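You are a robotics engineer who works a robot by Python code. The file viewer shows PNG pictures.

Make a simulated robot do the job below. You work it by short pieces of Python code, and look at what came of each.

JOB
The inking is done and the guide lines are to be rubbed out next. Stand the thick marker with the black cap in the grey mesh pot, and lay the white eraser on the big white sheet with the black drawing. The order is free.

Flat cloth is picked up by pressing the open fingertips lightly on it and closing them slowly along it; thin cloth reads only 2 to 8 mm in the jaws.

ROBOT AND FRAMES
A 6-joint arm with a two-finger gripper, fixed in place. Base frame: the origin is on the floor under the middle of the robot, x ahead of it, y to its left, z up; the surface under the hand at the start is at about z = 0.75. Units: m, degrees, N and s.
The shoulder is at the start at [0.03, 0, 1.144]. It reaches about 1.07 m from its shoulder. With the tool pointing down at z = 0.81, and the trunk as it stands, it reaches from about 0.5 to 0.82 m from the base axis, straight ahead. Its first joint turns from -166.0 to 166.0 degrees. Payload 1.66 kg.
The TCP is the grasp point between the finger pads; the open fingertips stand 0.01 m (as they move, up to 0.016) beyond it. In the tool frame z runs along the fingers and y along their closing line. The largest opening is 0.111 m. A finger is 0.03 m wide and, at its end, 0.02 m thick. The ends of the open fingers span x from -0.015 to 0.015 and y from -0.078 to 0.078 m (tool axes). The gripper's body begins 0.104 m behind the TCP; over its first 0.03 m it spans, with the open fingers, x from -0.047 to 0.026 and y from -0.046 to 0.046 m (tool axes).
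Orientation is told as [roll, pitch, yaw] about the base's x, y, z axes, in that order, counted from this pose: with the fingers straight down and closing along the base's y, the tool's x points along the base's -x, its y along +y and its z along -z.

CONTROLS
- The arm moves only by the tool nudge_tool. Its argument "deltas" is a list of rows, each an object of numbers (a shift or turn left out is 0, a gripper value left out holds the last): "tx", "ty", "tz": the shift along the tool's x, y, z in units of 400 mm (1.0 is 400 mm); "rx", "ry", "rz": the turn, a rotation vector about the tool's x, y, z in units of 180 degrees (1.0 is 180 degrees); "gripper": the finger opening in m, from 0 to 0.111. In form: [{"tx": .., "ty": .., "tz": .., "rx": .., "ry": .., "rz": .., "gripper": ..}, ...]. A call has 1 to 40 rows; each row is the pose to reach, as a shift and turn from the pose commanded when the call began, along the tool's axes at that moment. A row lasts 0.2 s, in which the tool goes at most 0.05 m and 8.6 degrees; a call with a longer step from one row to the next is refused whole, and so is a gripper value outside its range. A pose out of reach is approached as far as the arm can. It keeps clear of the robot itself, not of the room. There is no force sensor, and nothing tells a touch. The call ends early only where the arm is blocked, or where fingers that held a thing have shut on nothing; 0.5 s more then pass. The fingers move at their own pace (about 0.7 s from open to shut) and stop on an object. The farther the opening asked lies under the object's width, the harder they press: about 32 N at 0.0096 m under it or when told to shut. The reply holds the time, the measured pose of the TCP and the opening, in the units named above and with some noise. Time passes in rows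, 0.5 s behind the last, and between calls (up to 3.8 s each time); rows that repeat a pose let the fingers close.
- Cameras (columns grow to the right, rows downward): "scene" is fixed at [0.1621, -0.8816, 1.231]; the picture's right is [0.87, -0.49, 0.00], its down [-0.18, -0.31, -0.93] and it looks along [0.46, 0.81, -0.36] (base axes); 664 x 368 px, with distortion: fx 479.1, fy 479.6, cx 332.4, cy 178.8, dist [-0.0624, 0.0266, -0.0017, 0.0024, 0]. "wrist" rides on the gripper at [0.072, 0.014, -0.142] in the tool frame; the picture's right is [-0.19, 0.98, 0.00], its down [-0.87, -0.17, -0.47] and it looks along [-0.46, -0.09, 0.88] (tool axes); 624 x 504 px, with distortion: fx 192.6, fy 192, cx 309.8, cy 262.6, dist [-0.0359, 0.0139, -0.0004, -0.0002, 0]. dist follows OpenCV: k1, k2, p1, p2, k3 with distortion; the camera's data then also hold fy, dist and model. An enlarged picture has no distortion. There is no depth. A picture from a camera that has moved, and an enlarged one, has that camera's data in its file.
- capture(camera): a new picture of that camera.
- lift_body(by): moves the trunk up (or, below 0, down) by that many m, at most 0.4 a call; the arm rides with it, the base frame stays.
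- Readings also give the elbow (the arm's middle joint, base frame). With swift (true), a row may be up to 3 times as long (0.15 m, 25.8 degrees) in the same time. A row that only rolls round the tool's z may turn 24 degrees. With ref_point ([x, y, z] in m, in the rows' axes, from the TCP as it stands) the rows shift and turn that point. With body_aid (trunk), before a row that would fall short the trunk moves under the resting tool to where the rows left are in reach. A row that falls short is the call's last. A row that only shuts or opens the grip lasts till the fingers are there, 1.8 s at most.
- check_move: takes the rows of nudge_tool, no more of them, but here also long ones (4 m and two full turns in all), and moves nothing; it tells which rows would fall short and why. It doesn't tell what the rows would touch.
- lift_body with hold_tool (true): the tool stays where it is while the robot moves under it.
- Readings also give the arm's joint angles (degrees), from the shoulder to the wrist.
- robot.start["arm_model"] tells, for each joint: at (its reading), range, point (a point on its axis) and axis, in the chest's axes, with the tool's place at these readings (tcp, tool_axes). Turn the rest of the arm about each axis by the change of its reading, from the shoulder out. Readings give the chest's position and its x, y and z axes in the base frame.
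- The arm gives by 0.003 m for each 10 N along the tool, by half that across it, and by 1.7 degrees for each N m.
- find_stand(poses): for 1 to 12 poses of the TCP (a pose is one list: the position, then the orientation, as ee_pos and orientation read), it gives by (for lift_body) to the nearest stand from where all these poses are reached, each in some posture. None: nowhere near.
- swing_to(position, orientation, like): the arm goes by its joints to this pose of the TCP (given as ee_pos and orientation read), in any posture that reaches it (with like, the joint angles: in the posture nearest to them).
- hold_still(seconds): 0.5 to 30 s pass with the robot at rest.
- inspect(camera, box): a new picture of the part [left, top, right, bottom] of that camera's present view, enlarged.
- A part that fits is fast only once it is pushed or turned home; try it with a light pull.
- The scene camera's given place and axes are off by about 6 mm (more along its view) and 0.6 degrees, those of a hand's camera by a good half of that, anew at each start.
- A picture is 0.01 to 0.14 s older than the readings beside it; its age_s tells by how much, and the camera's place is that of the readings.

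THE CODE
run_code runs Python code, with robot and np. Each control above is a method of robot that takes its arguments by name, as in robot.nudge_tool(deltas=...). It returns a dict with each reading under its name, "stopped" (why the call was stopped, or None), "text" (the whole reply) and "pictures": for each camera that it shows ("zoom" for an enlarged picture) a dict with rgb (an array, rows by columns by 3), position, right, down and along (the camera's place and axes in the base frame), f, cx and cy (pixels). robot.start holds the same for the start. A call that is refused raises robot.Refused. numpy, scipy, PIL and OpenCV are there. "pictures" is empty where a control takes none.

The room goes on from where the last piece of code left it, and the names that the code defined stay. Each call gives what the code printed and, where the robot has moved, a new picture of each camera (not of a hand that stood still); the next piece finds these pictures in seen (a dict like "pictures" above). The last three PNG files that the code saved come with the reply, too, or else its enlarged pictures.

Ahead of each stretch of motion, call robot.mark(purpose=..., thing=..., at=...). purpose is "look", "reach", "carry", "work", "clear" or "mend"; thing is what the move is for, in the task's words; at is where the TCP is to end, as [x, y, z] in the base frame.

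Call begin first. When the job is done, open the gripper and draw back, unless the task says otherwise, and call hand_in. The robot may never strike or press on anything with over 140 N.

Request:
begin()

```text
The code runs in /workdir/runs/start0.
time: 0.0
ee_pos: [0.4759, -0.0729, 1.0596]
orientation: [0.0, 0.1, 0.0]
gripper_width: 0.1109
joint angles: [9.4, 11.0, 0.0, 125.7, 0.0, 90.0, -9.4]
elbow: [0.0984, -0.0113, 1.5129]
trunk travel left (down, up): [-0.142, 0.448]
chest position: [-0.0012, -0.0009, 1.1438]
chest axes: [[1.0, 0.0, 0.0], [0.0, 1.0, 0.0], [0.0, 0.0, 1.0]]
at 0 s; pictures: scene, wrist
```

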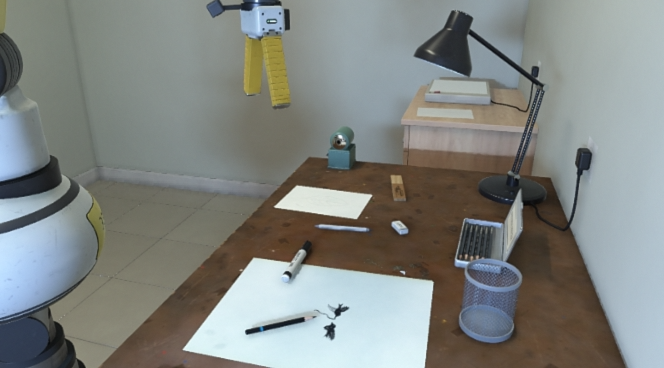

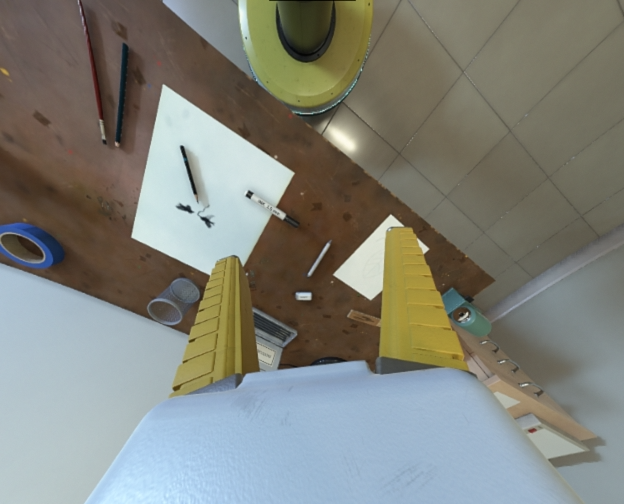

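```python
print(robot.start.keys())
print(robot.start['arm_model'])
for k,v in robot.start['pictures'].items():
    print(k,{a:b for a,b in v.items() if a!='rgb'})
from PIL import Image
z1=robot.inspect(camera='scene',box=[260,220,340,300])
z2=robot.inspect(camera='scene',box=[370,200,430,255])
z3=robot.inspect(camera='scene',box=[430,235,550,355])
for z in (z1,z2,z3):
    print({a:b for a,b in z['pictures']['zoom'].items() if a!='rgb'}, z['pictures']['zoom']['rgb'].shape)
```

```text
dict_keys(['stopped', 'text', 'time', 'ee_pos', 'orientation', 'gripper_width', 'joint angles', 'elbow', 'trunk travel left (down, up)', 'chest position', 'chest axes', 'pictures', 'arm_model'])
{'at': [9.39, 10.99, 0.0, 125.66, 0.0, 89.99, -9.39], 'range': [[-164.0, 164.0], [-52.0, 84.0], [0.0, 0.0], [28.0, 167.0], [-164.0, 164.0], [-115.0, 115.0], [-172.0, 172.0]], 'point': [[0.03, 0.0, -0.1675], [0.03, 0.0, 0.0], [0.0511, -0.0035, 0.1103], [0.1004, -0.0116, 0.3675], [0.3774, -0.0574, 0.166], [0.4761, -0.0738, 0.166], [0.4761, -0.0738, 0.101]], 'axis': [[0.0, 0.0, -1.0], [0.0, 0.0, 0.0], [0.0, 0.0, 0.0], [0.0, 0.0, 0.0], [0.9866, -0.1631, 0.0], [0.1631, 0.9866, 0.0], [0.0001, 0.0, -1.0]], 'slides': [False, False, False, False, False, False, False], 'tcp': [0.4761, -0.0738, -0.0838], 'tool_axes': [[-1.0, -0.0001, -0.0001], [-0.0001, 1.0, 0.0], [0.0001, 0.0, -1.0]]}
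scene {'position': array([ 0.1621, -0.8816,  1.231 ]), 'right': array([ 0.8698, -0.4934,  0.    ]), 'down': array([-0.1778, -0.3134, -0.9328]), 'along': array([ 0.4603,  0.8114, -0.3603]), 'f': 479.1, 'cx': 332.4, 'cy': 178.8, 'fy': 479.6, 'dist': array([-0.0624,  0.0266, -0.0017,  0.0024,  0.    ]), 'model': 'radial', 'age_s': 0.102}
wrist {'position': array([ 0.4057, -0.0604,  1.2021]), 'right': array([ 1.891e-01,  9.819e-01, -3.000e-04]), 'down': array([ 0.8661, -0.1667,  0.4713]), 'along': array([ 0.4627, -0.0894, -0.882 ]), 'f': 192.6, 'cx': 309.8, 'cy': 262.6, 'fy': 192.0, 'dist': array([-0.0359,  0.0139, -0.0004, -0.0002,  0.    ]), 'model': 'radial', 'age_s': 0.033}
{'position': array([ 0.1621, -0.8816,  1.231 ]), 'right': array([ 0.8698, -0.4934,  0.    ]), 'down': array([-0.1778, -0.3134, -0.9328]), 'along': array([ 0.4603,  0.8114, -0.3603]), 'f': 2195.7, 'cx': 481.7, 'cy': -189.0, 'age_s': 0.102} (370, 664, 3)
{'position': array([ 0.1621, -0.8816,  1.231 ]), 'right': array([ 0.8698, -0.4934,  0.    ]), 'down': array([-0.1778, -0.3134, -0.9328]), 'along': array([ 0.4603,  0.8114, -0.3603]), 'f': 3210.1, 'cx': -122.0, 'cy': -141.9, 'age_s': 0.102} (370, 664, 3)
{'position': array([ 0.1621, -0.8816,  1.231 ]), 'right': array([ 0.8698, -0.4934,  0.    ]), 'down': array([-0.1778, -0.3134, -0.9328]), 'along': array([ 0.4603,  0.8114, -0.3603]), 'f': 1440.8, 'cx': -147.7, 'cy': -169.7, 'age_s': 0.102} (370, 664, 3)
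at 0 s; pictures: 002_zoom.png, 003_zoom.png, 004_zoom.png
```

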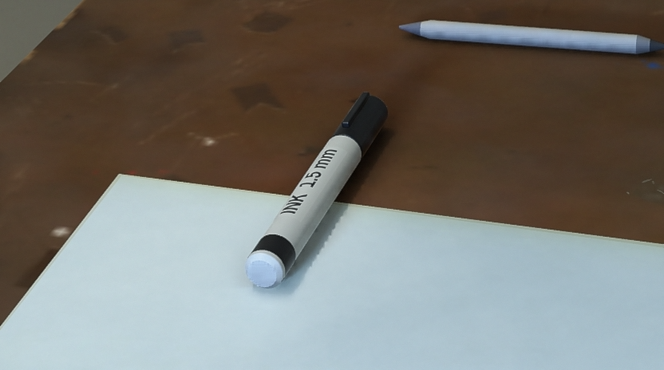

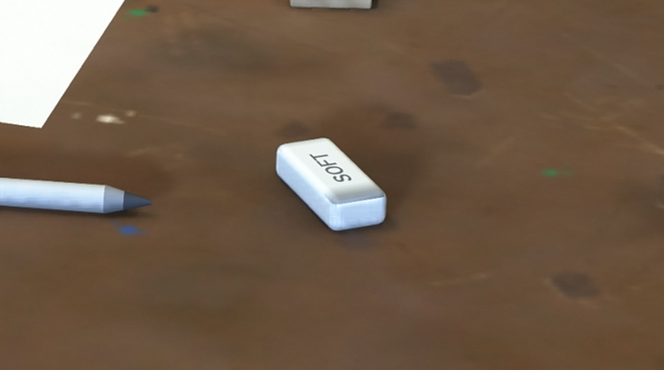

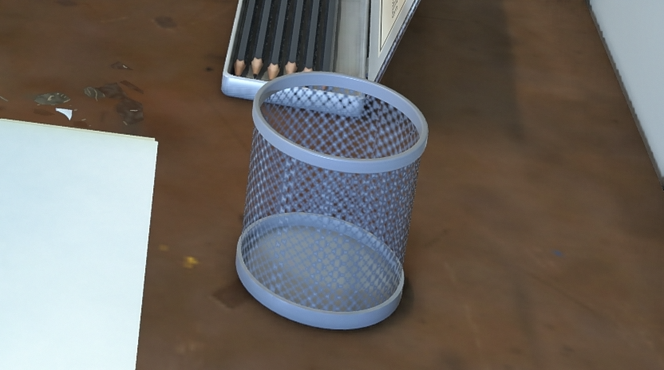

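```python
w1=robot.inspect(camera='wrist',box=[235,170,315,240])
w2=robot.inspect(camera='wrist',box=[275,260,335,320])
w3=robot.inspect(camera='wrist',box=[135,265,215,335])
for z in (w1,w2,w3):
    print({a:b for a,b in z['pictures']['zoom'].items() if a!='rgb'}, z['pictures']['zoom']['rgb'].shape)
```

```text
{'position': array([ 0.4057, -0.0604,  1.2021]), 'right': array([ 1.891e-01,  9.819e-01, -3.000e-04]), 'down': array([ 0.8661, -0.1667,  0.4713]), 'along': array([ 0.4627, -0.0894, -0.882 ]), 'f': 1359.7, 'cx': 560.4, 'cy': 663.1, 'age_s': 0.033} (503, 624, 3)
{'position': array([ 0.4057, -0.0604,  1.2021]), 'right': array([ 1.891e-01,  9.819e-01, -3.000e-04]), 'down': array([ 0.8661, -0.1667,  0.4713]), 'along': array([ 0.4627, -0.0894, -0.882 ]), 'f': 1601.2, 'cx': 352.0, 'cy': 21.7, 'age_s': 0.033} (503, 624, 3)
{'position': array([ 0.4057, -0.0604,  1.2021]), 'right': array([ 1.891e-01,  9.819e-01, -3.000e-04]), 'down': array([ 0.8661, -0.1667,  0.4713]), 'along': array([ 0.4627, -0.0894, -0.882 ]), 'f': 1346.9, 'cx': 1270.9, 'cy': -17.3, 'age_s': 0.033} (503, 624, 3)
at 0 s; pictures: 005_zoom.png, 006_zoom.png, 007_zoom.png
```

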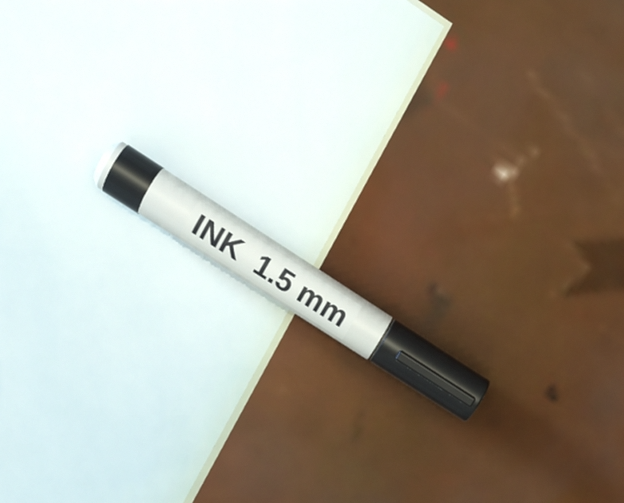

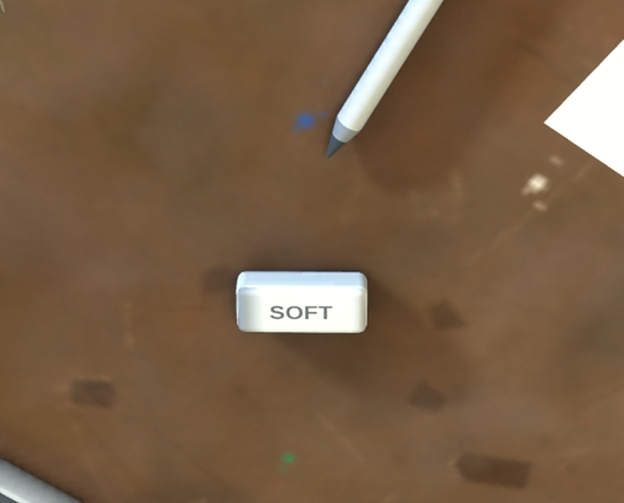

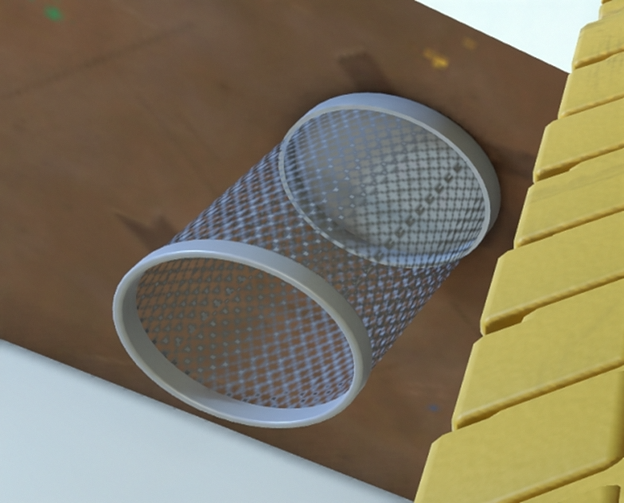

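```python
import cv2
from scipy.spatial.transform import Rotation as Rot
def ray(c,u,v):
    if 'dist' in c:
        K=np.array([[c['f'],0,c['cx']],[0,c.get('fy',c['f']),c['cy']],[0,0,1]])
        x,y=cv2.undistortPoints(np.array([[[u,v]]],float),K,np.array(c['dist']))[0,0]
    else:
        x=(u-c['cx'])/c['f'];y=(v-c['cy'])/c.get('fy',c['f'])
    d=x*np.array(c['right'])+y*np.array(c['down'])+np.array(c['along'])
    return np.array(c['position']),d/np.linalg.norm(d)
def onz(c,u,v,z):
    o,d=ray(c,u,v); return o+d*(z-o[2])/d[2]
def tri(*obs):
    A=np.zeros((3,3));b=np.zeros(3);rs=[]
    for c,u,v in obs:
        o,d=ray(c,u,v);M=np.eye(3)-np.outer(d,d);A+=M;b+=M@o;rs.append((o,M))
    p=np.linalg.solve(A,b)
    return p,[round(float(np.linalg.norm(M@(p-o))),4) for o,M in rs]
def proj(c,p):
    p=np.atleast_2d(p)-np.array(c['position'])
    q=np.stack([p@np.array(c['right']),p@np.array(c['down']),p@np.array(c['along'])],1)
    K=np.array([[c['f'],0,c['cx']],[0,c.get('fy',c['f']),c['cy']],[0,0,1]])
    return cv2.projectPoints(q,np.zeros(3),np.zeros(3),K,np.array(c.get('dist',np.zeros(5)),float))[0][:,0]
Z=lambda r:r['pictures']['zoom']
S0=robot.start['pictures']['scene'];W0=robot.start['pictures']['wrist']
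np.set_printoptions(precision=4,suppress=True)
print('sheet corner',tri((Z(z1),119,174),(Z(w1),452,23)))
print('stump tip',tri((Z(z2),152,203),(Z(w2),328,158)))
print('blue spot',tri((Z(z2),128,230),(Z(w2),305,121)))
print('green spot',tri((Z(z2),551,173),(Z(w2),289,459)))
print('small sheet corner',tri((Z(z2),41,128),(Z(w2),544,122)))
print('white spot',tri((Z(z2),110,119),(Z(w2),537,184)))
print('yellow spot',tri((Z(z3),190,263),(Z(w3),436,58)))
print('eraser top',tri((Z(z2),331,168),(Z(w2),301,311)))
print('marker end',tri((Z(z1),264,270),(Z(w1),108,165)))
print('clip end',tri((Z(z1),345,124),(Z(w1),399,356)))
print('clip end2',tri((Z(z1),365,94),(Z(w1),473,401)))
print('pot top',tri((Z(z3),340,116),(Z(w3),238,338)))
print('pot bottom',tri((Z(z3),320,261),(Z(w3),385,185)))
for a,b in [((183,350),(163,85)),((253,258),(294,173))]:
    print('sheet',tri((S0,*a),(W0,*b)))
```

```text
sheet corner (array([ 0.4257, -0.0979,  0.7521]), [0.0039, 0.0039])
stump tip (array([ 0.6911, -0.1238,  0.7557]), [0.0021, 0.0021])
blue spot (array([ 0.6782, -0.129 ,  0.7516]), [0.0023, 0.0023])
green spot (array([ 0.822 , -0.1649,  0.7517]), [0.002, 0.002])
small sheet corner (array([ 0.6943, -0.0515,  0.7508]), [0.0026, 0.0026])
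white spot (array([ 0.7186, -0.0571,  0.7506]), [0.0027, 0.0027])
yellow spot (array([ 0.6149, -0.4333,  0.753 ]), [0.0023, 0.0023])
eraser top (array([ 0.7464, -0.1442,  0.7631]), [0.0023, 0.0023])
marker end (array([ 0.4433, -0.2098,  0.7617]), [0.0033, 0.0033])
clip end (array([ 0.5157, -0.135 ,  0.7689]), [0.0028, 0.0028])
clip end2 (array([ 0.5351, -0.115 ,  0.7685]), [0.003, 0.003])
pot top (array([ 0.6624, -0.4752,  0.8493]), [0.002, 0.002])
pot bottom (array([ 0.6626, -0.4744,  0.763 ]), [0.003, 0.003])
sheet (array([ 0.2401, -0.2964,  0.7539]), [0.0041, 0.0041])
sheet (array([ 0.4249, -0.0988,  0.7522]), [0.0029, 0.0029])
at 0 s; pictures: none, as the robot has not moved
```

```python
zt=0.751
print('marker wrist')
for n,p in dict(end=(107,164),capend=(479,400),a=(163,168),b=(138,211),c=(393,320),d=(369,359)).items(): print(n,onz(Z(w1),*p,0.760))
print('marker scene')
for n,p in dict(end=(264,270),capend=(372,107)).items(): print(n,onz(Z(z1),*p,0.760))
print('eraser top wrist')
for p in [(237,288),(367,288),(367,333),(237,333)]: print(onz(Z(w2),*p,0.763))
print('eraser bottom',onz(Z(w2),238,271,0.751),onz(Z(w2),366,271,0.751))
print('eraser scene')
for p in [(276,145),(327,137),(386,195),(333,204)]: print(onz(Z(z2),*p,0.763))
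print(onz(Z(z2),333,231,0.751),onz(Z(z2),385,221,0.751))
def circ(P):
    P=np.array(P)[:,:2];A=np.c_[2*P,np.ones(len(P))];s=np.linalg.lstsq(A,(P**2).sum(1),rcond=None)[0];return s[:2],np.sqrt(s[2]+s[0]**2+s[1]**2)
for h in (0.845,0.85,0.855):
    print(h,circ([onz(Z(z3),*p,h) for p in [(252,105),(275,78),(320,71),(380,84),(420,110),(428,132),(405,156),(360,161),(300,149),(265,128)]]),
      circ([onz(Z(w3),*p,h) for p in [(113,305),(135,265),(195,250),(270,268),(335,315),(364,370),(345,410),(285,427),(200,410),(135,362)]]))
print('sheet',[onz(W0,*p,zt) for p in [(163,85),(294,173),(131,238)]],[onz(S0,*p,zt) for p in [(183,350),(253,258),(434,280)]])
print('pencil',onz(W0,182,146,.755),onz(W0,199,205,.755))
print('drawing',onz(W0,177,205,zt),onz(W0,214,224,zt))
print('stump',onz(W0,331,240,.755),onz(W0,307,277,.755))
print('tin',[onz(S0,*p,zt) for p in [(455,266),(465,222),(500,272)]])
print('lamp base',onz(S0,512,190,0.77))
```

```text
marker wrist
end [ 0.44   -0.2094  0.76  ]
capend [ 0.5346 -0.1131  0.76  ]
a [ 0.4443 -0.1929  0.76  ]
b [ 0.4551 -0.2047  0.76  ]
c [ 0.5033 -0.1347  0.76  ]
d [ 0.5142 -0.1456  0.76  ]
marker scene
end [ 0.4479 -0.2075  0.76  ]
capend [ 0.5428 -0.1124  0.76  ]
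eraser top wrist
[ 0.7298 -0.1629  0.763 ]
[ 0.7382 -0.1194  0.763 ]
[ 0.7573 -0.123   0.763 ]
[ 0.7488 -0.1673  0.763 ]
eraser bottom [ 0.7315 -0.1638  0.751 ] [ 0.74  -0.12   0.751]
eraser scene
[ 0.7446 -0.1198  0.763 ]
[ 0.7628 -0.1232  0.763 ]
[ 0.7538 -0.1662  0.763 ]
[ 0.7353 -0.1629  0.763 ]
[ 0.7387 -0.1595  0.751 ] [ 0.7573 -0.1622  0.751 ]
0.845 (array([ 0.6723, -0.4678]), np.float64(0.041147049727992054)) (array([ 0.6654, -0.4793]), np.float64(0.041104108476752194))
0.85 (array([ 0.6657, -0.4732]), np.float64(0.040614056855869614)) (array([ 0.6618, -0.4734]), np.float64(0.04052858189488125))
0.855 (array([ 0.6591, -0.4785]), np.float64(0.0400810639837455)) (array([ 0.6582, -0.4675]), np.float64(0.0399530553130167))
sheet [array([ 0.2348, -0.2972,  0.751 ]), array([ 0.4221, -0.0981,  0.751 ]), array([ 0.4872, -0.5379,  0.751 ])] [array([ 0.2443, -0.295 ,  0.751 ]), array([ 0.4284, -0.0974,  0.751 ]), array([ 0.6846, -0.3315,  0.751 ])]
pencil [ 0.329  -0.3083  0.755 ] [ 0.4448 -0.3268  0.755 ]
drawing [ 0.435 -0.38   0.751] [ 0.4944 -0.3135  0.751 ]
stump [ 0.5876 -0.0421  0.755 ] [ 0.6829 -0.1218  0.755 ]
tin [array([ 0.7509, -0.3146,  0.751 ]), array([ 0.9021, -0.1845,  0.751 ]), array([ 0.8087, -0.3728,  0.751 ])]
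lamp base [ 1.1071 -0.1368  0.77  ]
at 0 s; pictures: none, as the robot has not moved
```

```python
a1=robot.inspect(camera='scene',box=[380,0,664,280])
a2=robot.inspect(camera='wrist',box=[110,70,330,300])
a3=robot.inspect(camera='wrist',box=[230,280,400,400])
```

```text
at 0 s; pictures: 008_zoom.png, 009_zoom.png, 010_zoom.png
```

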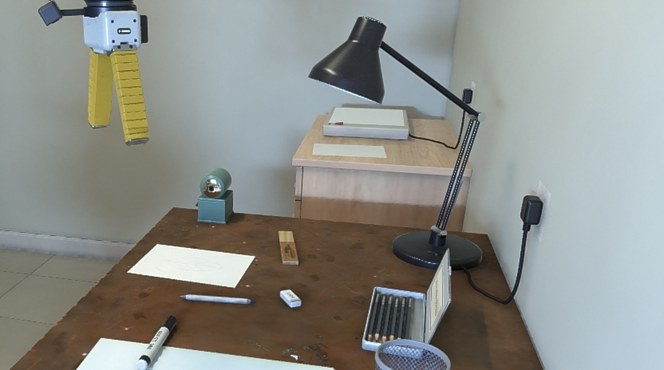

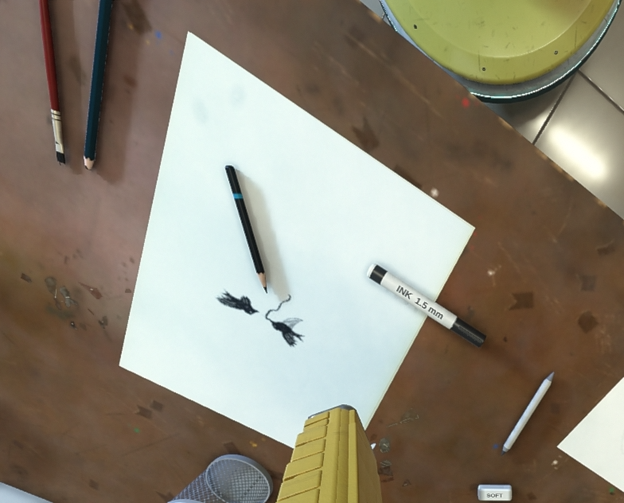

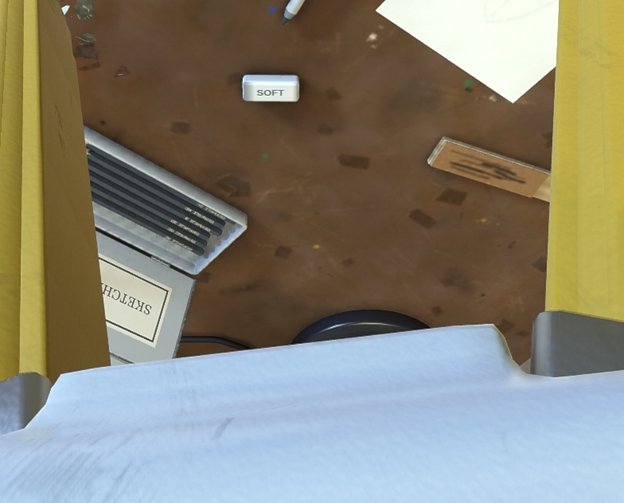

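```python
b1=robot.inspect(camera='scene',box=[400,0,560,100])
b2=robot.inspect(camera='scene',box=[470,140,560,210])
b3=robot.inspect(camera='scene',box=[195,0,315,115])
print('table back edge',onz(S0,551,178,zt),onz(S0,624,366,zt),onz(W0,2,263,zt),onz(W0,185,333,zt))
```

```text
table back edge [ 1.3129 -0.1     0.751 ] [ 0.7702 -0.6343  0.751 ] [ 0.4893 -0.9109  0.751 ] [ 0.8281 -0.5703  0.751 ]
at 0 s; pictures: 011_zoom.png, 012_zoom.png, 013_zoom.png
```

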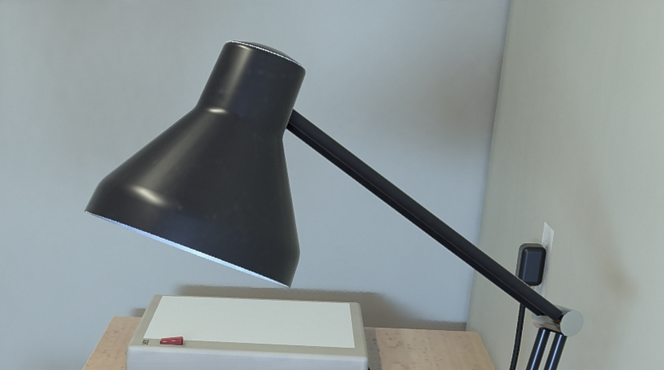

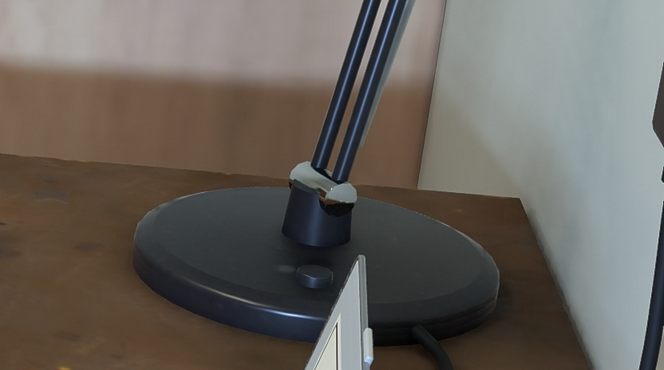

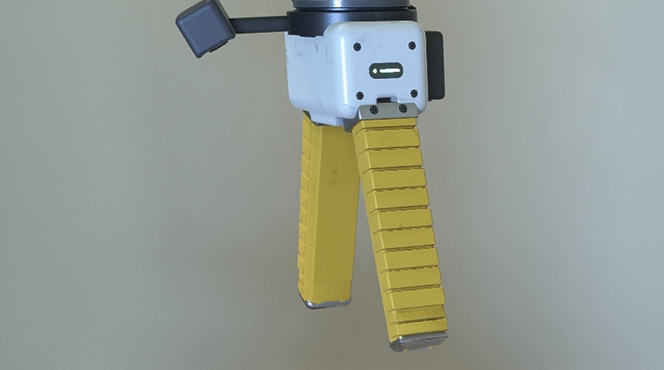

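```python
from scipy.spatial.transform import Slerp
R0=np.diag([-1.,1,-1])
def Rtool(yaw,tilt=0):
    # tilt>0: fingers point toward tool +x (camera side); tilt<0: fingers point along heading yaw
    return Rot.from_euler('z',yaw,degrees=True).as_matrix()@R0@Rot.from_euler('y',tilt,degrees=True).as_matrix()
def rpy(R): return Rot.from_matrix(R@R0.T).as_euler('xyz',degrees=True)
def fromrpy(o): return Rot.from_euler('xyz',o,degrees=True).as_matrix()@R0
cmd=dict(p=np.array([0.4761,-0.0738,1.060]),R=R0.copy(),g=0.111)
for r in (z1,z2,z3,w1,w2,w3,a1,a2,a3,b1,b2,b3): print(r.get('ee_pos'),r.get('orientation'),end=';')
def rows_of(poses,c=None):
    c=c or cmd;out=[]
    for p,R,g in poses:
        t=c['R'].T@(p-c['p'])/0.4; r=Rot.from_matrix(c['R'].T@R).as_rotvec()/np.pi
        out.append(dict(tx=float(t[0]),ty=float(t[1]),tz=float(t[2]),rx=float(r[0]),ry=float(r[1]),rz=float(r[2]),gripper=float(g)))
    return out
def bez(P,s):
    P=[np.array(p,float) for p in P]
    while len(P)>1: P=[(1-s)*a+s*b for a,b in zip(P[:-1],P[1:])]
    return P[0]
def sm(x): x=np.clip(x,0,1); return x*x*(3-2*x)
def path(ctrl,R1,g1=None,rwin=(0,1),gwin=(0,1),vmax=0.04,wmax=7,nmin=3,c=None):
    c=c or cmd
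    P=[c['p']]+list(ctrl); g1=c['g'] if g1 is None else g1
    ss=np.linspace(0,1,400);pts=np.array([bez(P,s) for s in ss])
    L=np.r_[0,np.cumsum(np.linalg.norm(np.diff(pts,axis=0),axis=1))];u=L/max(L[-1],1e-9) if L[-1]>1e-6 else ss
    sl=Slerp([0,1],Rot.from_matrix([c['R'],R1]));ang=np.degrees(Rot.from_matrix(c['R'].T@R1).magnitude())
    x=np.clip((u-rwin[0])/(rwin[1]-rwin[0]),0,1); fr=x if rwin==(0,1) else 0.5*x+0.5*sm(x)
    cost=np.r_[0,np.cumsum(np.maximum(np.diff(L)/vmax,np.diff(fr)*ang/wmax))]
    T=cost[-1]; n=max(nmin,int(np.ceil(T))+2)
    v=np.array([min(1,(i+1)/3,(n-i)/3) for i in range(n)]);q=np.cumsum(v)/v.sum()*T
    out=[]
    for a in q:
        s=np.interp(a,cost,ss);f=float(np.clip(np.interp(a,cost,fr),0,1));uu=np.interp(a,cost,u)
        out.append((bez(P,s),sl(f).as_matrix(),c['g']+(g1-c['g'])*float(np.clip((uu-gwin[0])/(gwin[1]-gwin[0]),0,1))))
    return out
log=[]
def go(poses,**k):
    r=robot.nudge_tool(deltas=rows_of(poses),**k)
    cmd.update(p=np.array(poses[-1][0]),R=poses[-1][1],g=poses[-1][2])
    log.append((dict(cmd),r))
    print(r['text']);print('stopped',r['stopped'],'err',np.array(r['ee_pos'])-cmd['p'],'cmd rpy',rpy(cmd['R']))
    return r
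def pose(p,R): return [float(x) for x in list(p)+list(rpy(R))]
keys=[([0.746,-0.144,0.83],Rtool(79)),([0.746,-0.144,0.769],Rtool(79)),([0.66,-0.23,0.85],Rtool(60)),([0.56,-0.32,0.769],Rtool(45)),([0.56,-0.32,0.85],Rtool(45)),([0.545,-0.105,0.83],Rtool(45,30)),([0.52,-0.13,0.771],Rtool(45,30)),([0.54,-0.15,0.9],Rtool(45,30)),([0.663,-0.474,0.99],Rtool(-10,-55)),([0.663,-0.474,0.87],Rtool(-10,-55))]
print()
print(robot.check_move(deltas=rows_of([(np.array(p),R,0.05) for p,R in keys]))['text'])
print(robot.find_stand(poses=[pose(p,R) for p,R in keys])['text'])
```

```text
None None;None None;None None;None None;None None;None None;None None;None None;None None;None None;None None;None None;
every row is in reach
by: 0.0
at 0 s; pictures: scene, wrist
```

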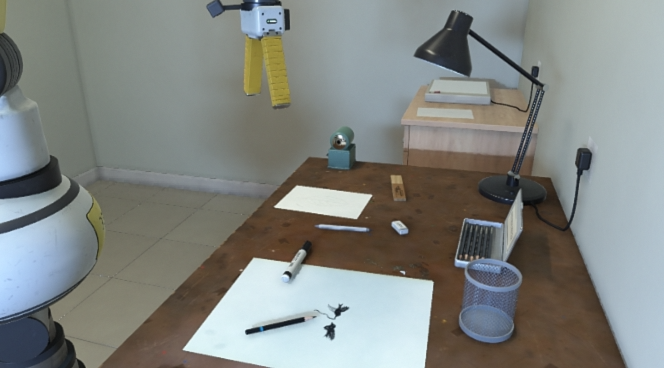

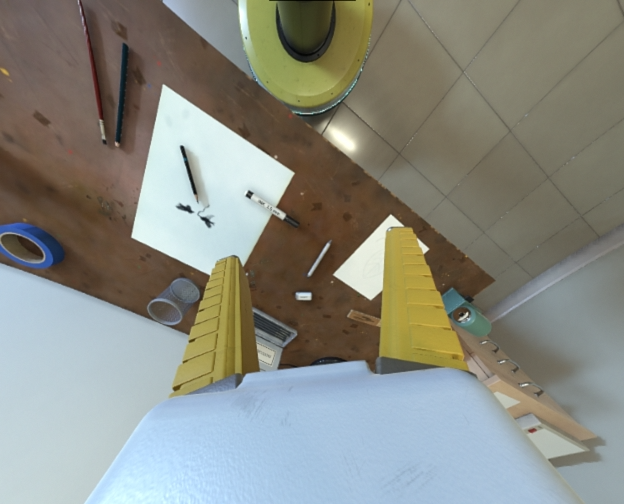

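```python
c1=robot.inspect(camera='scene',box=[495,165,535,195])
c2=robot.inspect(camera='wrist',box=[195,235,265,295])
c3=robot.inspect(camera='wrist',box=[365,205,435,265])
pa,pb=onz(Z(b2),306,177,0.80),onz(Z(b2),339,199,0.80);print(pa,pb,np.degrees(np.arctan2(*(pa-pb)[1::-1])))
ax=(pa-pb)/np.linalg.norm(pa-pb);m=(pa+pb)/2
for uv in [(85,211),(290,288),(265,52),(555,318)]:
    o,d=ray(Z(b1),*uv);print(o+d*((m-o)@ax)/(d@ax))
```

```text
[ 1.1308 -0.1057  0.8   ] [ 1.1205 -0.1345  0.8   ] 70.46538979514091
[ 0.8548 -0.024   1.1025]
[ 0.9862 -0.0706  1.0519]
[ 0.9562 -0.06    1.1939]
[ 1.1642 -0.1338  1.027 ]
at 0 s; pictures: 017_zoom.png, 018_zoom.png, 019_zoom.png
```

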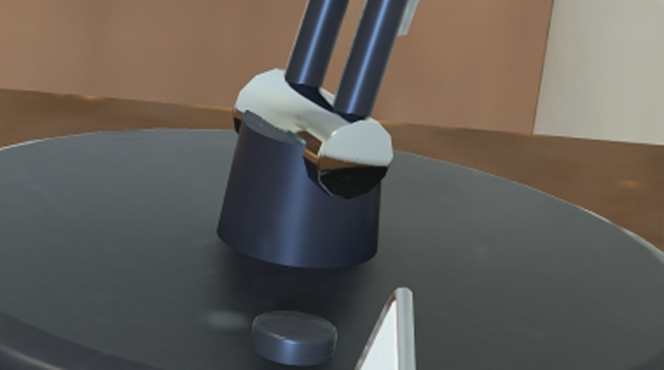

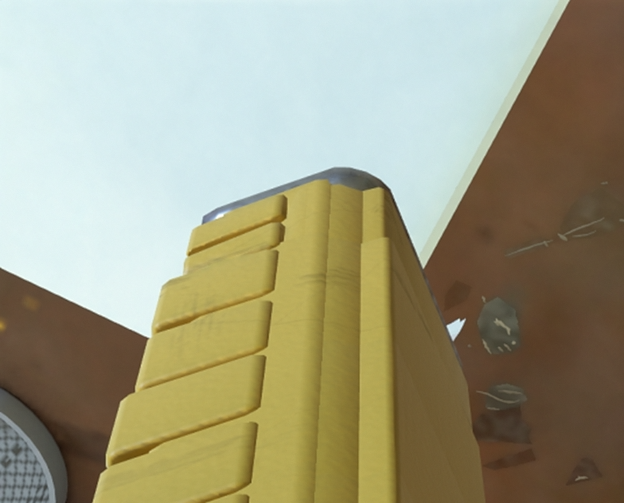

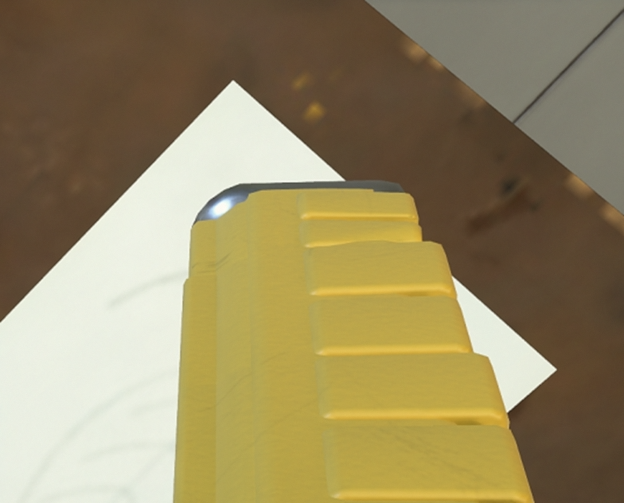

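```python
robot.mark(purpose='reach',thing='white eraser',at=[0.746,-0.144,0.769])
P=path([[0.60,-0.11,0.96],[0.74,-0.144,0.90],[0.745,-0.144,0.82]],Rtool(79),0.045,rwin=(0,0.92),gwin=(0.1,0.7))
print(len(P))
r=go(P)
e1=robot.inspect(camera='wrist',box=[250,170,380,290])
e2=robot.inspect(camera='scene',box=[350,160,450,250])
```

```text
15
time: 3.5
ee_pos: [0.7472, -0.1445, 0.8197]
orientation: [0.1, 0.1, 79.1]
gripper_width: 0.046
joint angles: [11.4, 70.0, 0.0, 125.9, 0.0, 90.2, -90.6]
elbow: [0.3763, -0.0706, 1.2706]
joints allow a turn about the tool's z of: [260.0, -80.0]
trunk travel left (down, up): [-0.142, 0.448]
chest position: [-0.0012, -0.0008, 1.1439]
chest axes: [[1.0, 0.0, 0.0], [0.0, 1.0, -0.0001], [0.0, 0.0001, 1.0]]
stopped None err [ 0.0022 -0.0005 -0.0003] cmd rpy [ 0.  0. 79.]
at 4 s; pictures: scene, wrist, 021_zoom.png, 022_zoom.png
```

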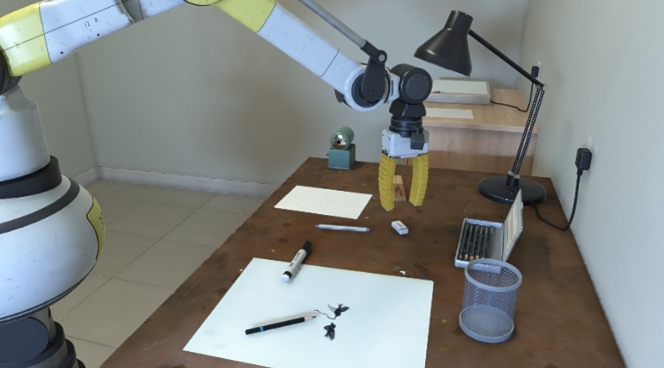

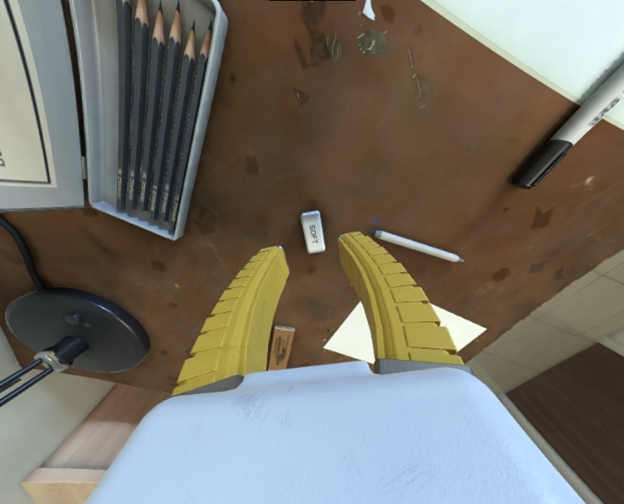

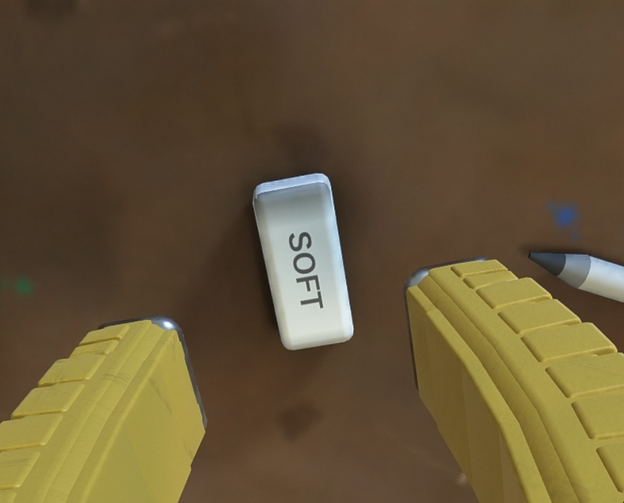

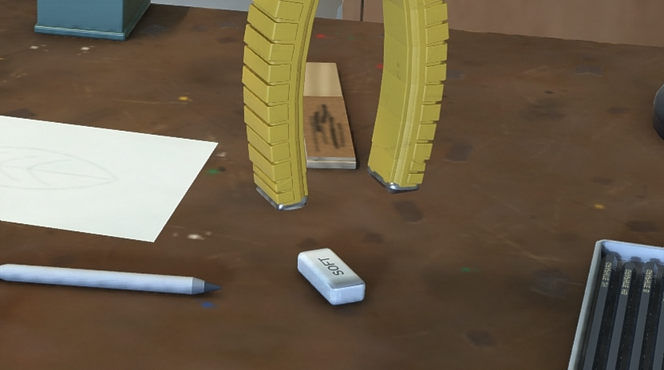

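```python
W1=seen['wrist'];r1=r
print('blue',tri((Z(e1),564,215),(Z(w2),305,121)),tri((Z(e1),564,215),(Z(z2),128,230)))
print('green',tri((Z(e1),23,286),(Z(w2),289,459)),tri((Z(e1),23,286),(Z(z2),551,173)))
print('stump',tri((Z(e1),529,255),(Z(w2),328,158)),tri((Z(e1),529,255),(Z(z2),152,203)))
print('eraser',tri((Z(e1),305,271),(Z(w2),301,312)),tri((Z(e1),305,271),(Z(z2),331,168)))
E=np.array([onz(Z(e1),*p,0.763) for p in [(254,196),(329,181),(350,341),(283,351)]]);print(E,E.mean(0))
f1=robot.inspect(camera='scene',box=[372,185,432,218])
f2=robot.inspect(camera='wrist',box=[250,215,380,300])
f3=robot.inspect(camera='wrist',box=[280,0,450,120])
print(Z(f2)['position'],Z(e1)['position'],W1['position'])
```

```text
blue (array([ 0.6739, -0.1291,  0.7531]), [0.0013, 0.0013]) (array([ 0.6754, -0.1333,  0.7569]), [0.0019, 0.0019])
green (array([ 0.8192, -0.1651,  0.7505]), [0.0012, 0.0012]) (array([ 0.818 , -0.1681,  0.7553]), [0.0022, 0.0022])
stump (array([ 0.6861, -0.1238,  0.7582]), [0.0014, 0.0014]) (array([ 0.6875, -0.1283,  0.7613]), [0.0023, 0.0023])
eraser (array([ 0.7423, -0.1441,  0.764 ]), [0.0011, 0.0011]) (array([ 0.7427, -0.148 ,  0.7679]), [0.0022, 0.0022])
[[ 0.7464 -0.1679  0.763 ]
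 [ 0.7277 -0.1644  0.763 ]
 [ 0.7377 -0.1214  0.763 ]
 [ 0.7558 -0.1254  0.763 ]] [ 0.7419 -0.1448  0.763 ]
[ 0.7193 -0.2127  0.9615] [ 0.7193 -0.2127  0.9615] [ 0.7193 -0.2127  0.9615]
at 4 s; pictures: 024_zoom.png, 025_zoom.png, 026_zoom.png
```

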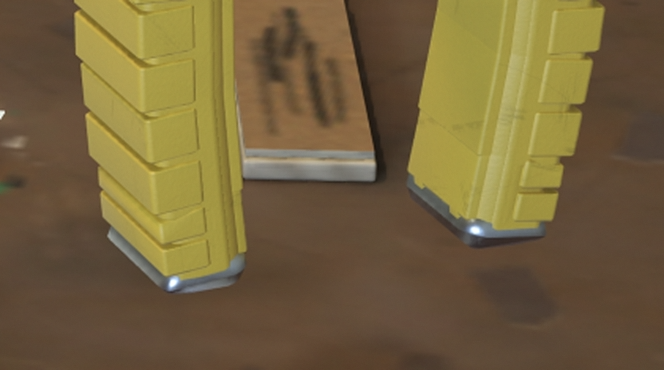

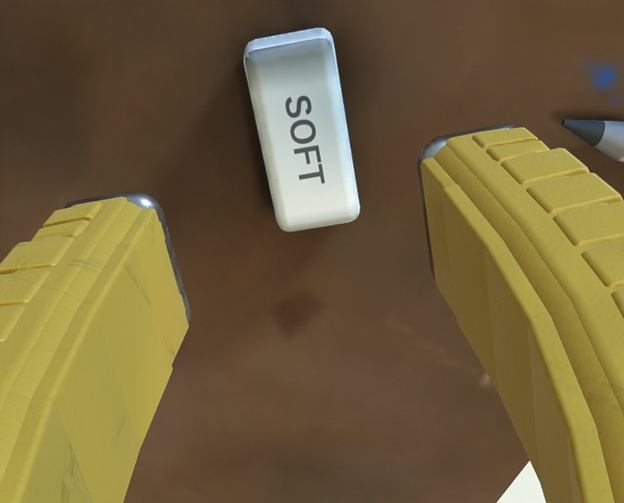

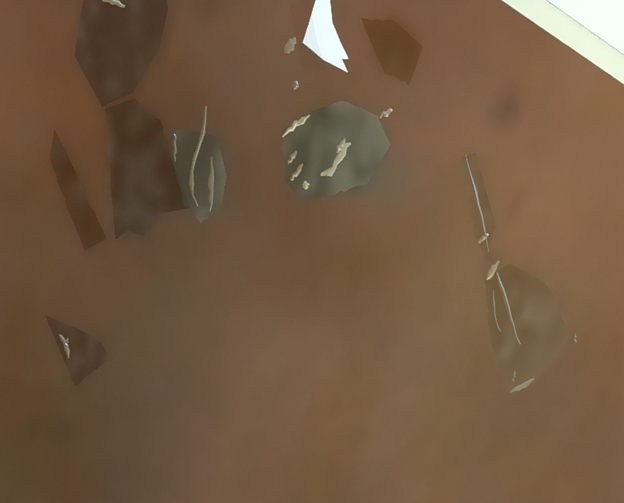

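```python
from scipy.optimize import least_squares
# observations: name -> list of (cam, viewid, u, v); viewid 's' scene or wrist view index
obs={
'T_blue':[(Z(z2),'s',128,230),(Z(w2),0,305,121),(Z(e1),1,564,215)],
'T_green':[(Z(z2),'s',551,173),(Z(w2),0,289,459),(Z(e1),1,23,286)],
'stump':[(Z(z2),'s',152,203),(Z(w2),0,328,158),(Z(e1),1,529,255)],
'eraser':[(Z(z2),'s',331,168),(Z(w2),0,301,312),(Z(e1),1,305,271)],
'T_sheetB':[(Z(z1),'s',119,174),(Z(w1),0,452,23)],
'T_sm1':[(Z(z2),'s',41,128),(Z(w2),0,544,122),(W1,1,361,301.5)],
'T_white':[(Z(z2),'s',110,119),(Z(w2),0,537,184)],
'T_yellow':[(Z(z3),'s',190,263),(Z(w3),0,436,58)],
'clip1':[(Z(z1),'s',345,124),(Z(w1),0,399,356)],
'T_sheetA':[(S0,'s',183,350),(W0,0,163,85)],
'T_sm2':[(Z(e2),'s',218,143),(Z(a3),0,513,102),(W1,1,323,348)],
'T_sm3':[(S0,'s',274,207),(Z(c3),0,233,80),(W1,1,487,329)],
'stump2':[(Z(z1),'s',399,27),(Z(a2),0,553,372),(W1,1,465,261.5)],
'T_scr':[(Z(c2),0,507,255),(Z(f3),1,467,155)],
'T_scr2':[(Z(c2),0,581,469),(Z(f3),1,65,346)],
}
views={0:(np.array(robot.start['ee_pos']),fromrpy(robot.start['orientation'])),1:(np.array(r1['ee_pos']),fromrpy(r1['orientation']))}
# finger corner observations: (cam, camview, toolview, sx, sy, u, v)
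fobs=[(Z(f2),1,1,1,-1,157,207),(Z(f2),1,1,-1,-1,189,322),(Z(f2),1,1,1,1,421,163),(Z(f2),1,1,-1,1,436,281),
      (Z(f1),'s',1,-1,-1,408,173),(Z(f1),'s',1,1,-1,470,219),(Z(f1),'s',1,1,1,245,251)]
def axes(c): return np.stack([c['right'],c['down'],c['along']],1)
def corr(c,vid,X):
    A=axes(c);c=dict(c)
    d=X['s'] if vid=='s' else X['w']
    p=np.array(c['position'])+A@d[:3];A=A@Rot.from_rotvec(d[3:]).as_matrix()
    if vid in X['v']:
        e=X['v'][vid];p=p+e[:3];A=Rot.from_rotvec(e[3:]).as_matrix()@A
    c.update(position=p,right=A[:,0],down=A[:,1],along=A[:,2]);return c
def BA():
    names=list(obs);vs=list(views)
    P0=np.array([tri(*[(c,u,v) for c,_,u,v in obs[n]])[0] for n in names])
    def unpack(x):
        X=dict(s=x[:6],w=x[6:12],zt=x[12],f=x[13:16],v={k:x[16+6*i:22+6*i] for i,k in enumerate(vs)})
        X['P']=dict(zip(names,x[16+6*len(vs):].reshape(-1,3)));return X
    def res(x):
        X=unpack(x);o=[X['s'][:3]/0.006,X['s'][3:]/0.008,X['w'][:3]/0.003,X['w'][3:]/0.005,[(X['f'][0]-0.014)/0.002]]
        for k in vs:o+=[X['v'][k][:3]/0.0006,X['v'][k][3:]/0.0015]
        for n in names:
            if n.startswith('T_'):o.append([(X['P'][n][2]-X['zt'])/0.0003])
            for c,vid,u,v in obs[n]:
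                o.append((proj(corr(c,vid,X),X['P'][n])[0]-[u,v])/(0.8 if 'dist' in c else 1.5))
        for c,vid,tv,sx,sy,u,v in fobs:
            p,R=views[tv];q=p+X['v'][tv][:3]+R@(X['f']*[sx,sy,1])
            o.append((proj(corr(c,vid,X),q)[0]-[u,v])/4)
        return np.concatenate(o)
    s=least_squares(res,np.r_[np.zeros(12),0.751,0.014,0.023,0.008,np.zeros(6*len(vs)),P0.ravel()],loss='soft_l1',x_scale=0.001)
    X=unpack(s.x);sd=np.sqrt(np.diag(np.linalg.inv(s.jac.T@s.jac)))
    print('cost',s.cost,len(s.fun),'max',np.abs(s.fun).max());print('scene',X['s'],'\nwrist',X['w'],sd[6:12],'\nzt',X['zt'],sd[12],'finger',X['f'],sd[13:16]);print(X['v'])
    return X
X=BA()
for n,p in X['P'].items():print(n,p)
Sf=corr(Z(f1),'s',X);p,R=views[1]
for uv in [(178,293),(235,284),(470,247),(543,236),(245,251),(470,219)]:
    o,d=ray(Sf,*uv);o=R.T@(o-p);d=R.T@d;print(uv,o+d*(0.014-o[0])/d[0])
```

```text
cost 56.76568118608907 126 max 27.06827223373871
scene [ 0.0006 -0.0017 -0.0065 -0.0009 -0.0035  0.0016] 
wrist [-0.003   0.0005  0.0013 -0.0034  0.0008 -0.0022] [0.0006 0.0016 0.0027 0.0025 0.0024 0.0033] 
zt 0.7537388196125339 0.003232016892017681 finger [0.0118 0.0231 0.0049] [0.0004 0.0004 0.0032]
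{0: array([ 0.0002,  0.0002, -0.    ,  0.0006, -0.0005,  0.    ]), 1: array([-0.0001, -0.0001, -0.    , -0.0003, -0.0006,  0.0002])}
T_blue [ 0.6767 -0.1305  0.7538]
T_green [ 0.82   -0.1661  0.7538]
stump [ 0.6889 -0.1253  0.7584]
eraser [ 0.7447 -0.1455  0.7657]
T_sheetB [ 0.4244 -0.0997  0.7538]
T_sm1 [ 0.6922 -0.0533  0.7537]
T_white [ 0.7161 -0.0591  0.7537]
T_yellow [ 0.6153 -0.434   0.7537]
clip1 [ 0.5145 -0.1366  0.7711]
T_sheetA [ 0.2392 -0.2984  0.7538]
T_sm2 [0.8015 0.0456 0.7537]
T_sm3 [0.5521 0.1018 0.7537]
stump2 [ 0.5876 -0.0444  0.7589]
T_scr [ 0.6233 -0.2588  0.7538]
T_scr2 [ 0.7132 -0.2618  0.7536]
(178, 293) [0.014  0.0382 0.0104]
(235, 284) [0.014  0.0263 0.0102]
(470, 247) [ 0.014  -0.0234  0.0098]
(543, 236) [ 0.014  -0.0392  0.0097]
(245, 251) [0.014  0.0245 0.0036]
(470, 219) [ 0.014  -0.023   0.0038]
at 4 s; pictures: none, as the robot has not moved
```

```python
robot.mark(purpose='reach',thing='white eraser',at=[0.7437,-0.1452,0.7665])
P=path([[0.7437,-0.1452,0.7665]],Rtool(78),vmax=0.02)
P+=[P[-1],(P[-1][0],P[-1][1],0.012)]
r=go(P);r2=r
g1=robot.inspect(camera='wrist',box=[250,215,380,300])
g2=robot.inspect(camera='scene',box=[370,205,430,240])
```

```text
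time: 5.5
ee_pos: [0.7434, -0.1453, 0.7673]
orientation: [0.1, 0.1, 78.0]
gripper_width: 0.018
joint angles: [11.5, 75.6, 0.0, 129.6, 0.1, 90.1, -89.5]
elbow: [0.3832, -0.0736, 1.2377]
joints allow a turn about the tool's z of: [260.0, -80.0]
trunk travel left (down, up): [-0.142, 0.448]
chest position: [-0.0013, -0.0009, 1.1439]
chest axes: [[1.0, 0.0, 0.0001], [0.0, 1.0, 0.0], [-0.0001, 0.0, 1.0]]
stopped None err [-0.0003 -0.0001  0.0008] cmd rpy [ 0.  0. 78.]
at 6 s; pictures: scene, wrist, 028_zoom.png, 029_zoom.png
```

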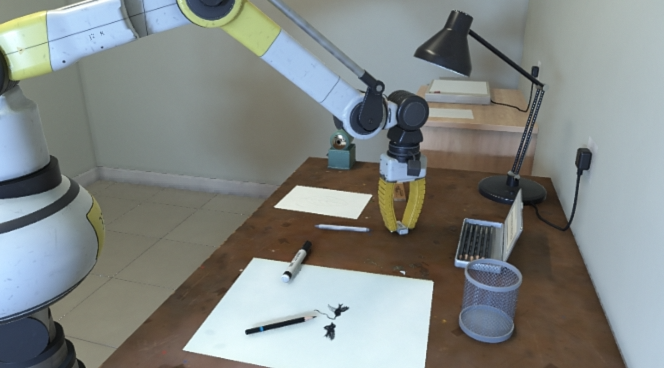

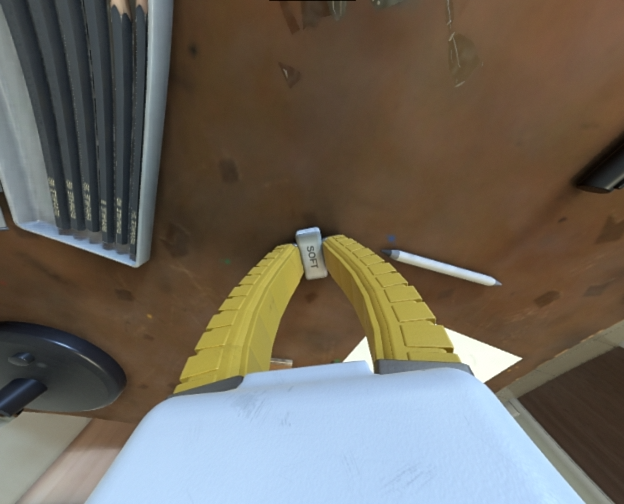

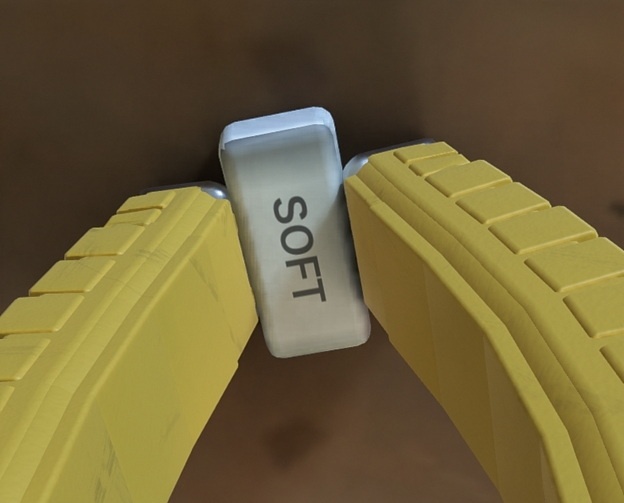

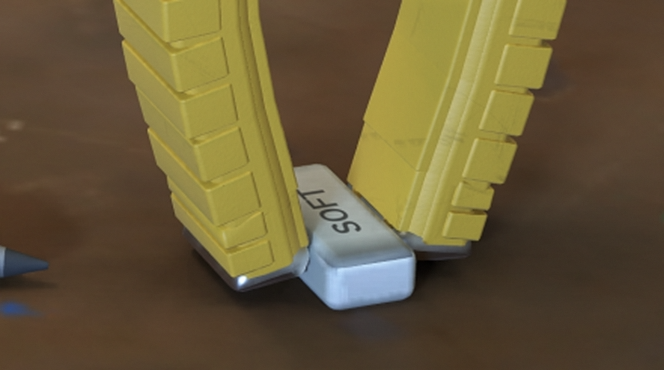

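```python
views[2]=(np.array(r2['ee_pos']),fromrpy(r2['orientation']))
Sg=corr(Z(g2),'s',X);p,R=views[2]
for uv in [(240,292),(297,277),(308,262),(308,248),(405,232),(425,262),(470,255)]:
    o,d=ray(Sg,*uv);o=R.T@(o-p);d=R.T@d;q=o+d*(0.0125-o[0])/d[0];print(uv,q,p+R@q)
for uv in [(335,310),(335,266),(412,255),(412,296)]:
    o,d=ray(Sg,*uv);o=R.T@(o-p);d=R.T@d;q=o+d*(0.0225-o[0])/d[0];print('er',uv,q,p+R@q)
g3=robot.inspect(camera='scene',box=[386,218,416,237])
```

```text
(240, 292) [0.0125 0.0242 0.01  ] [ 0.7171 -0.1525  0.7573]
(297, 277) [0.0125 0.0116 0.0086] [ 0.7294 -0.1551  0.7587]
(308, 262) [0.0125 0.0094 0.0055] [ 0.7316 -0.1556  0.7618]
(308, 248) [0.0125 0.0095 0.0023] [ 0.7315 -0.1555  0.765 ]
(405, 232) [ 0.0125 -0.0121  0.002 ] [ 0.7526 -0.16    0.7653]
(425, 262) [ 0.0125 -0.017   0.0096] [ 0.7574 -0.1611  0.7577]
(470, 255) [ 0.0125 -0.0272  0.0096] [ 0.7674 -0.1632  0.7577]
er (335, 310) [0.0225 0.0077 0.0117] [ 0.7312 -0.1657  0.7556]
er (335, 266) [0.0225 0.0082 0.0017] [ 0.7307 -0.1656  0.7656]
er (412, 255) [ 0.0225 -0.0088  0.0019] [ 0.7473 -0.1691  0.7654]
er (412, 296) [ 0.0225 -0.0094  0.0113] [ 0.7479 -0.1693  0.7561]
at 6 s; pictures: 031_zoom.png
```

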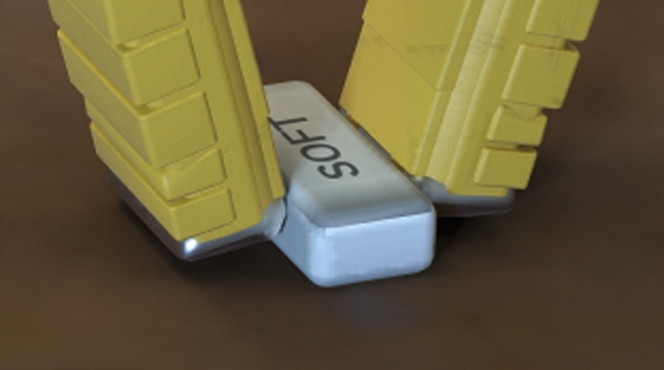

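```python
robot.mark(purpose='carry',thing='white eraser',at=[0.56,-0.32,0.7675])
P=path([[0.7437,-0.1452,0.85],[0.56,-0.32,0.85],[0.56,-0.32,0.772]],Rtool(47),rwin=(0.12,0.88),vmax=0.03)
P+=[(np.array([0.56,-0.32,0.7675]),P[-1][1],P[-1][2])]
r=go(P);r3=r
h1=robot.inspect(camera='wrist',box=[250,215,380,300])
h2=robot.inspect(camera='scene',box=[340,265,420,315])
```

```text
time: 8.7
ee_pos: [0.5575, -0.3198, 0.7683]
orientation: [0.0, -0.2, 47.0]
gripper_width: 0.018
joint angles: [31.3, 63.6, 0.0, 148.1, 0.1, 90.0, -78.3]
elbow: [0.3169, -0.1747, 1.311]
joints allow a turn about the tool's z of: [250.0, -90.0]
trunk travel left (down, up): [-0.142, 0.448]
chest position: [-0.0012, -0.0008, 1.1439]
chest axes: [[1.0, 0.0, 0.0], [0.0, 1.0, -0.0001], [0.0, 0.0001, 1.0]]
stopped None err [-0.0025  0.0002  0.0008] cmd rpy [ 0.  0. 47.]
at 9 s; pictures: scene, wrist, 033_zoom.png, 034_zoom.png
```

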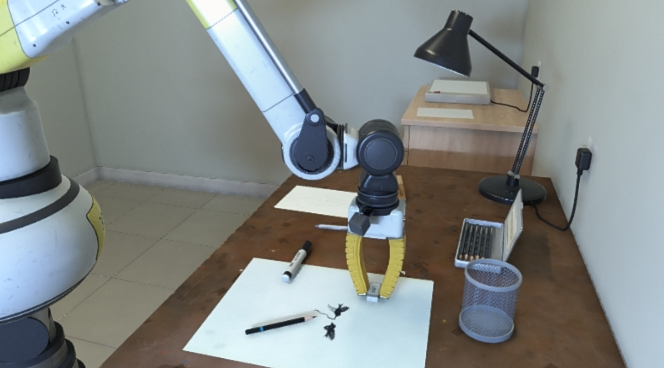

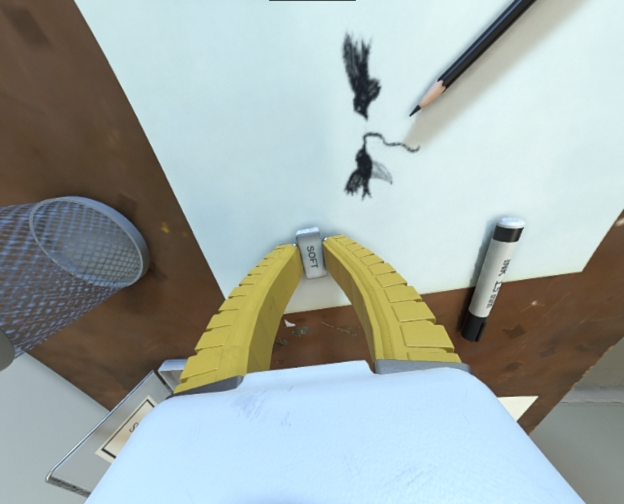

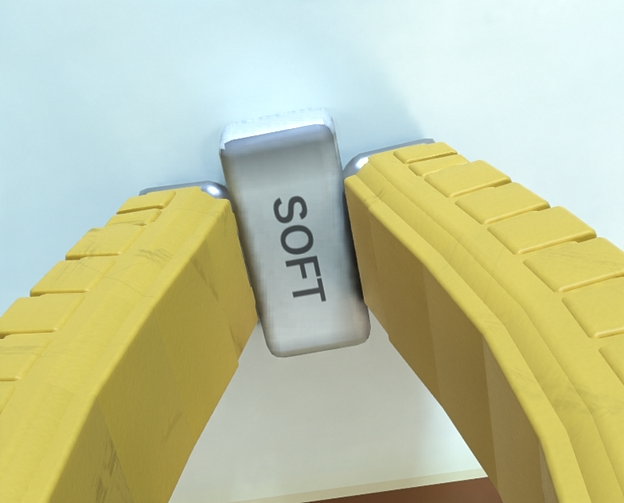

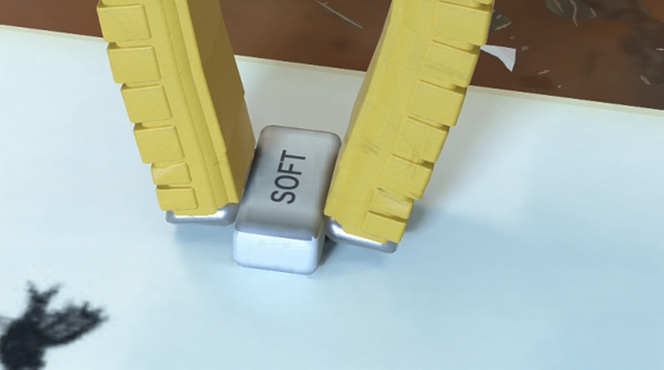

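```python
W3=seen['wrist'];views[3]=(np.array(r3['ee_pos']),fromrpy(r3['orientation']))
i1=robot.inspect(camera='wrist',box=[430,205,600,350])
i2=robot.inspect(camera='wrist',box=[0,180,170,380])
i3=robot.inspect(camera='scene',box=[290,234,325,260])
```

```text
at 9 s; pictures: 036_zoom.png, 037_zoom.png, 038_zoom.png
```

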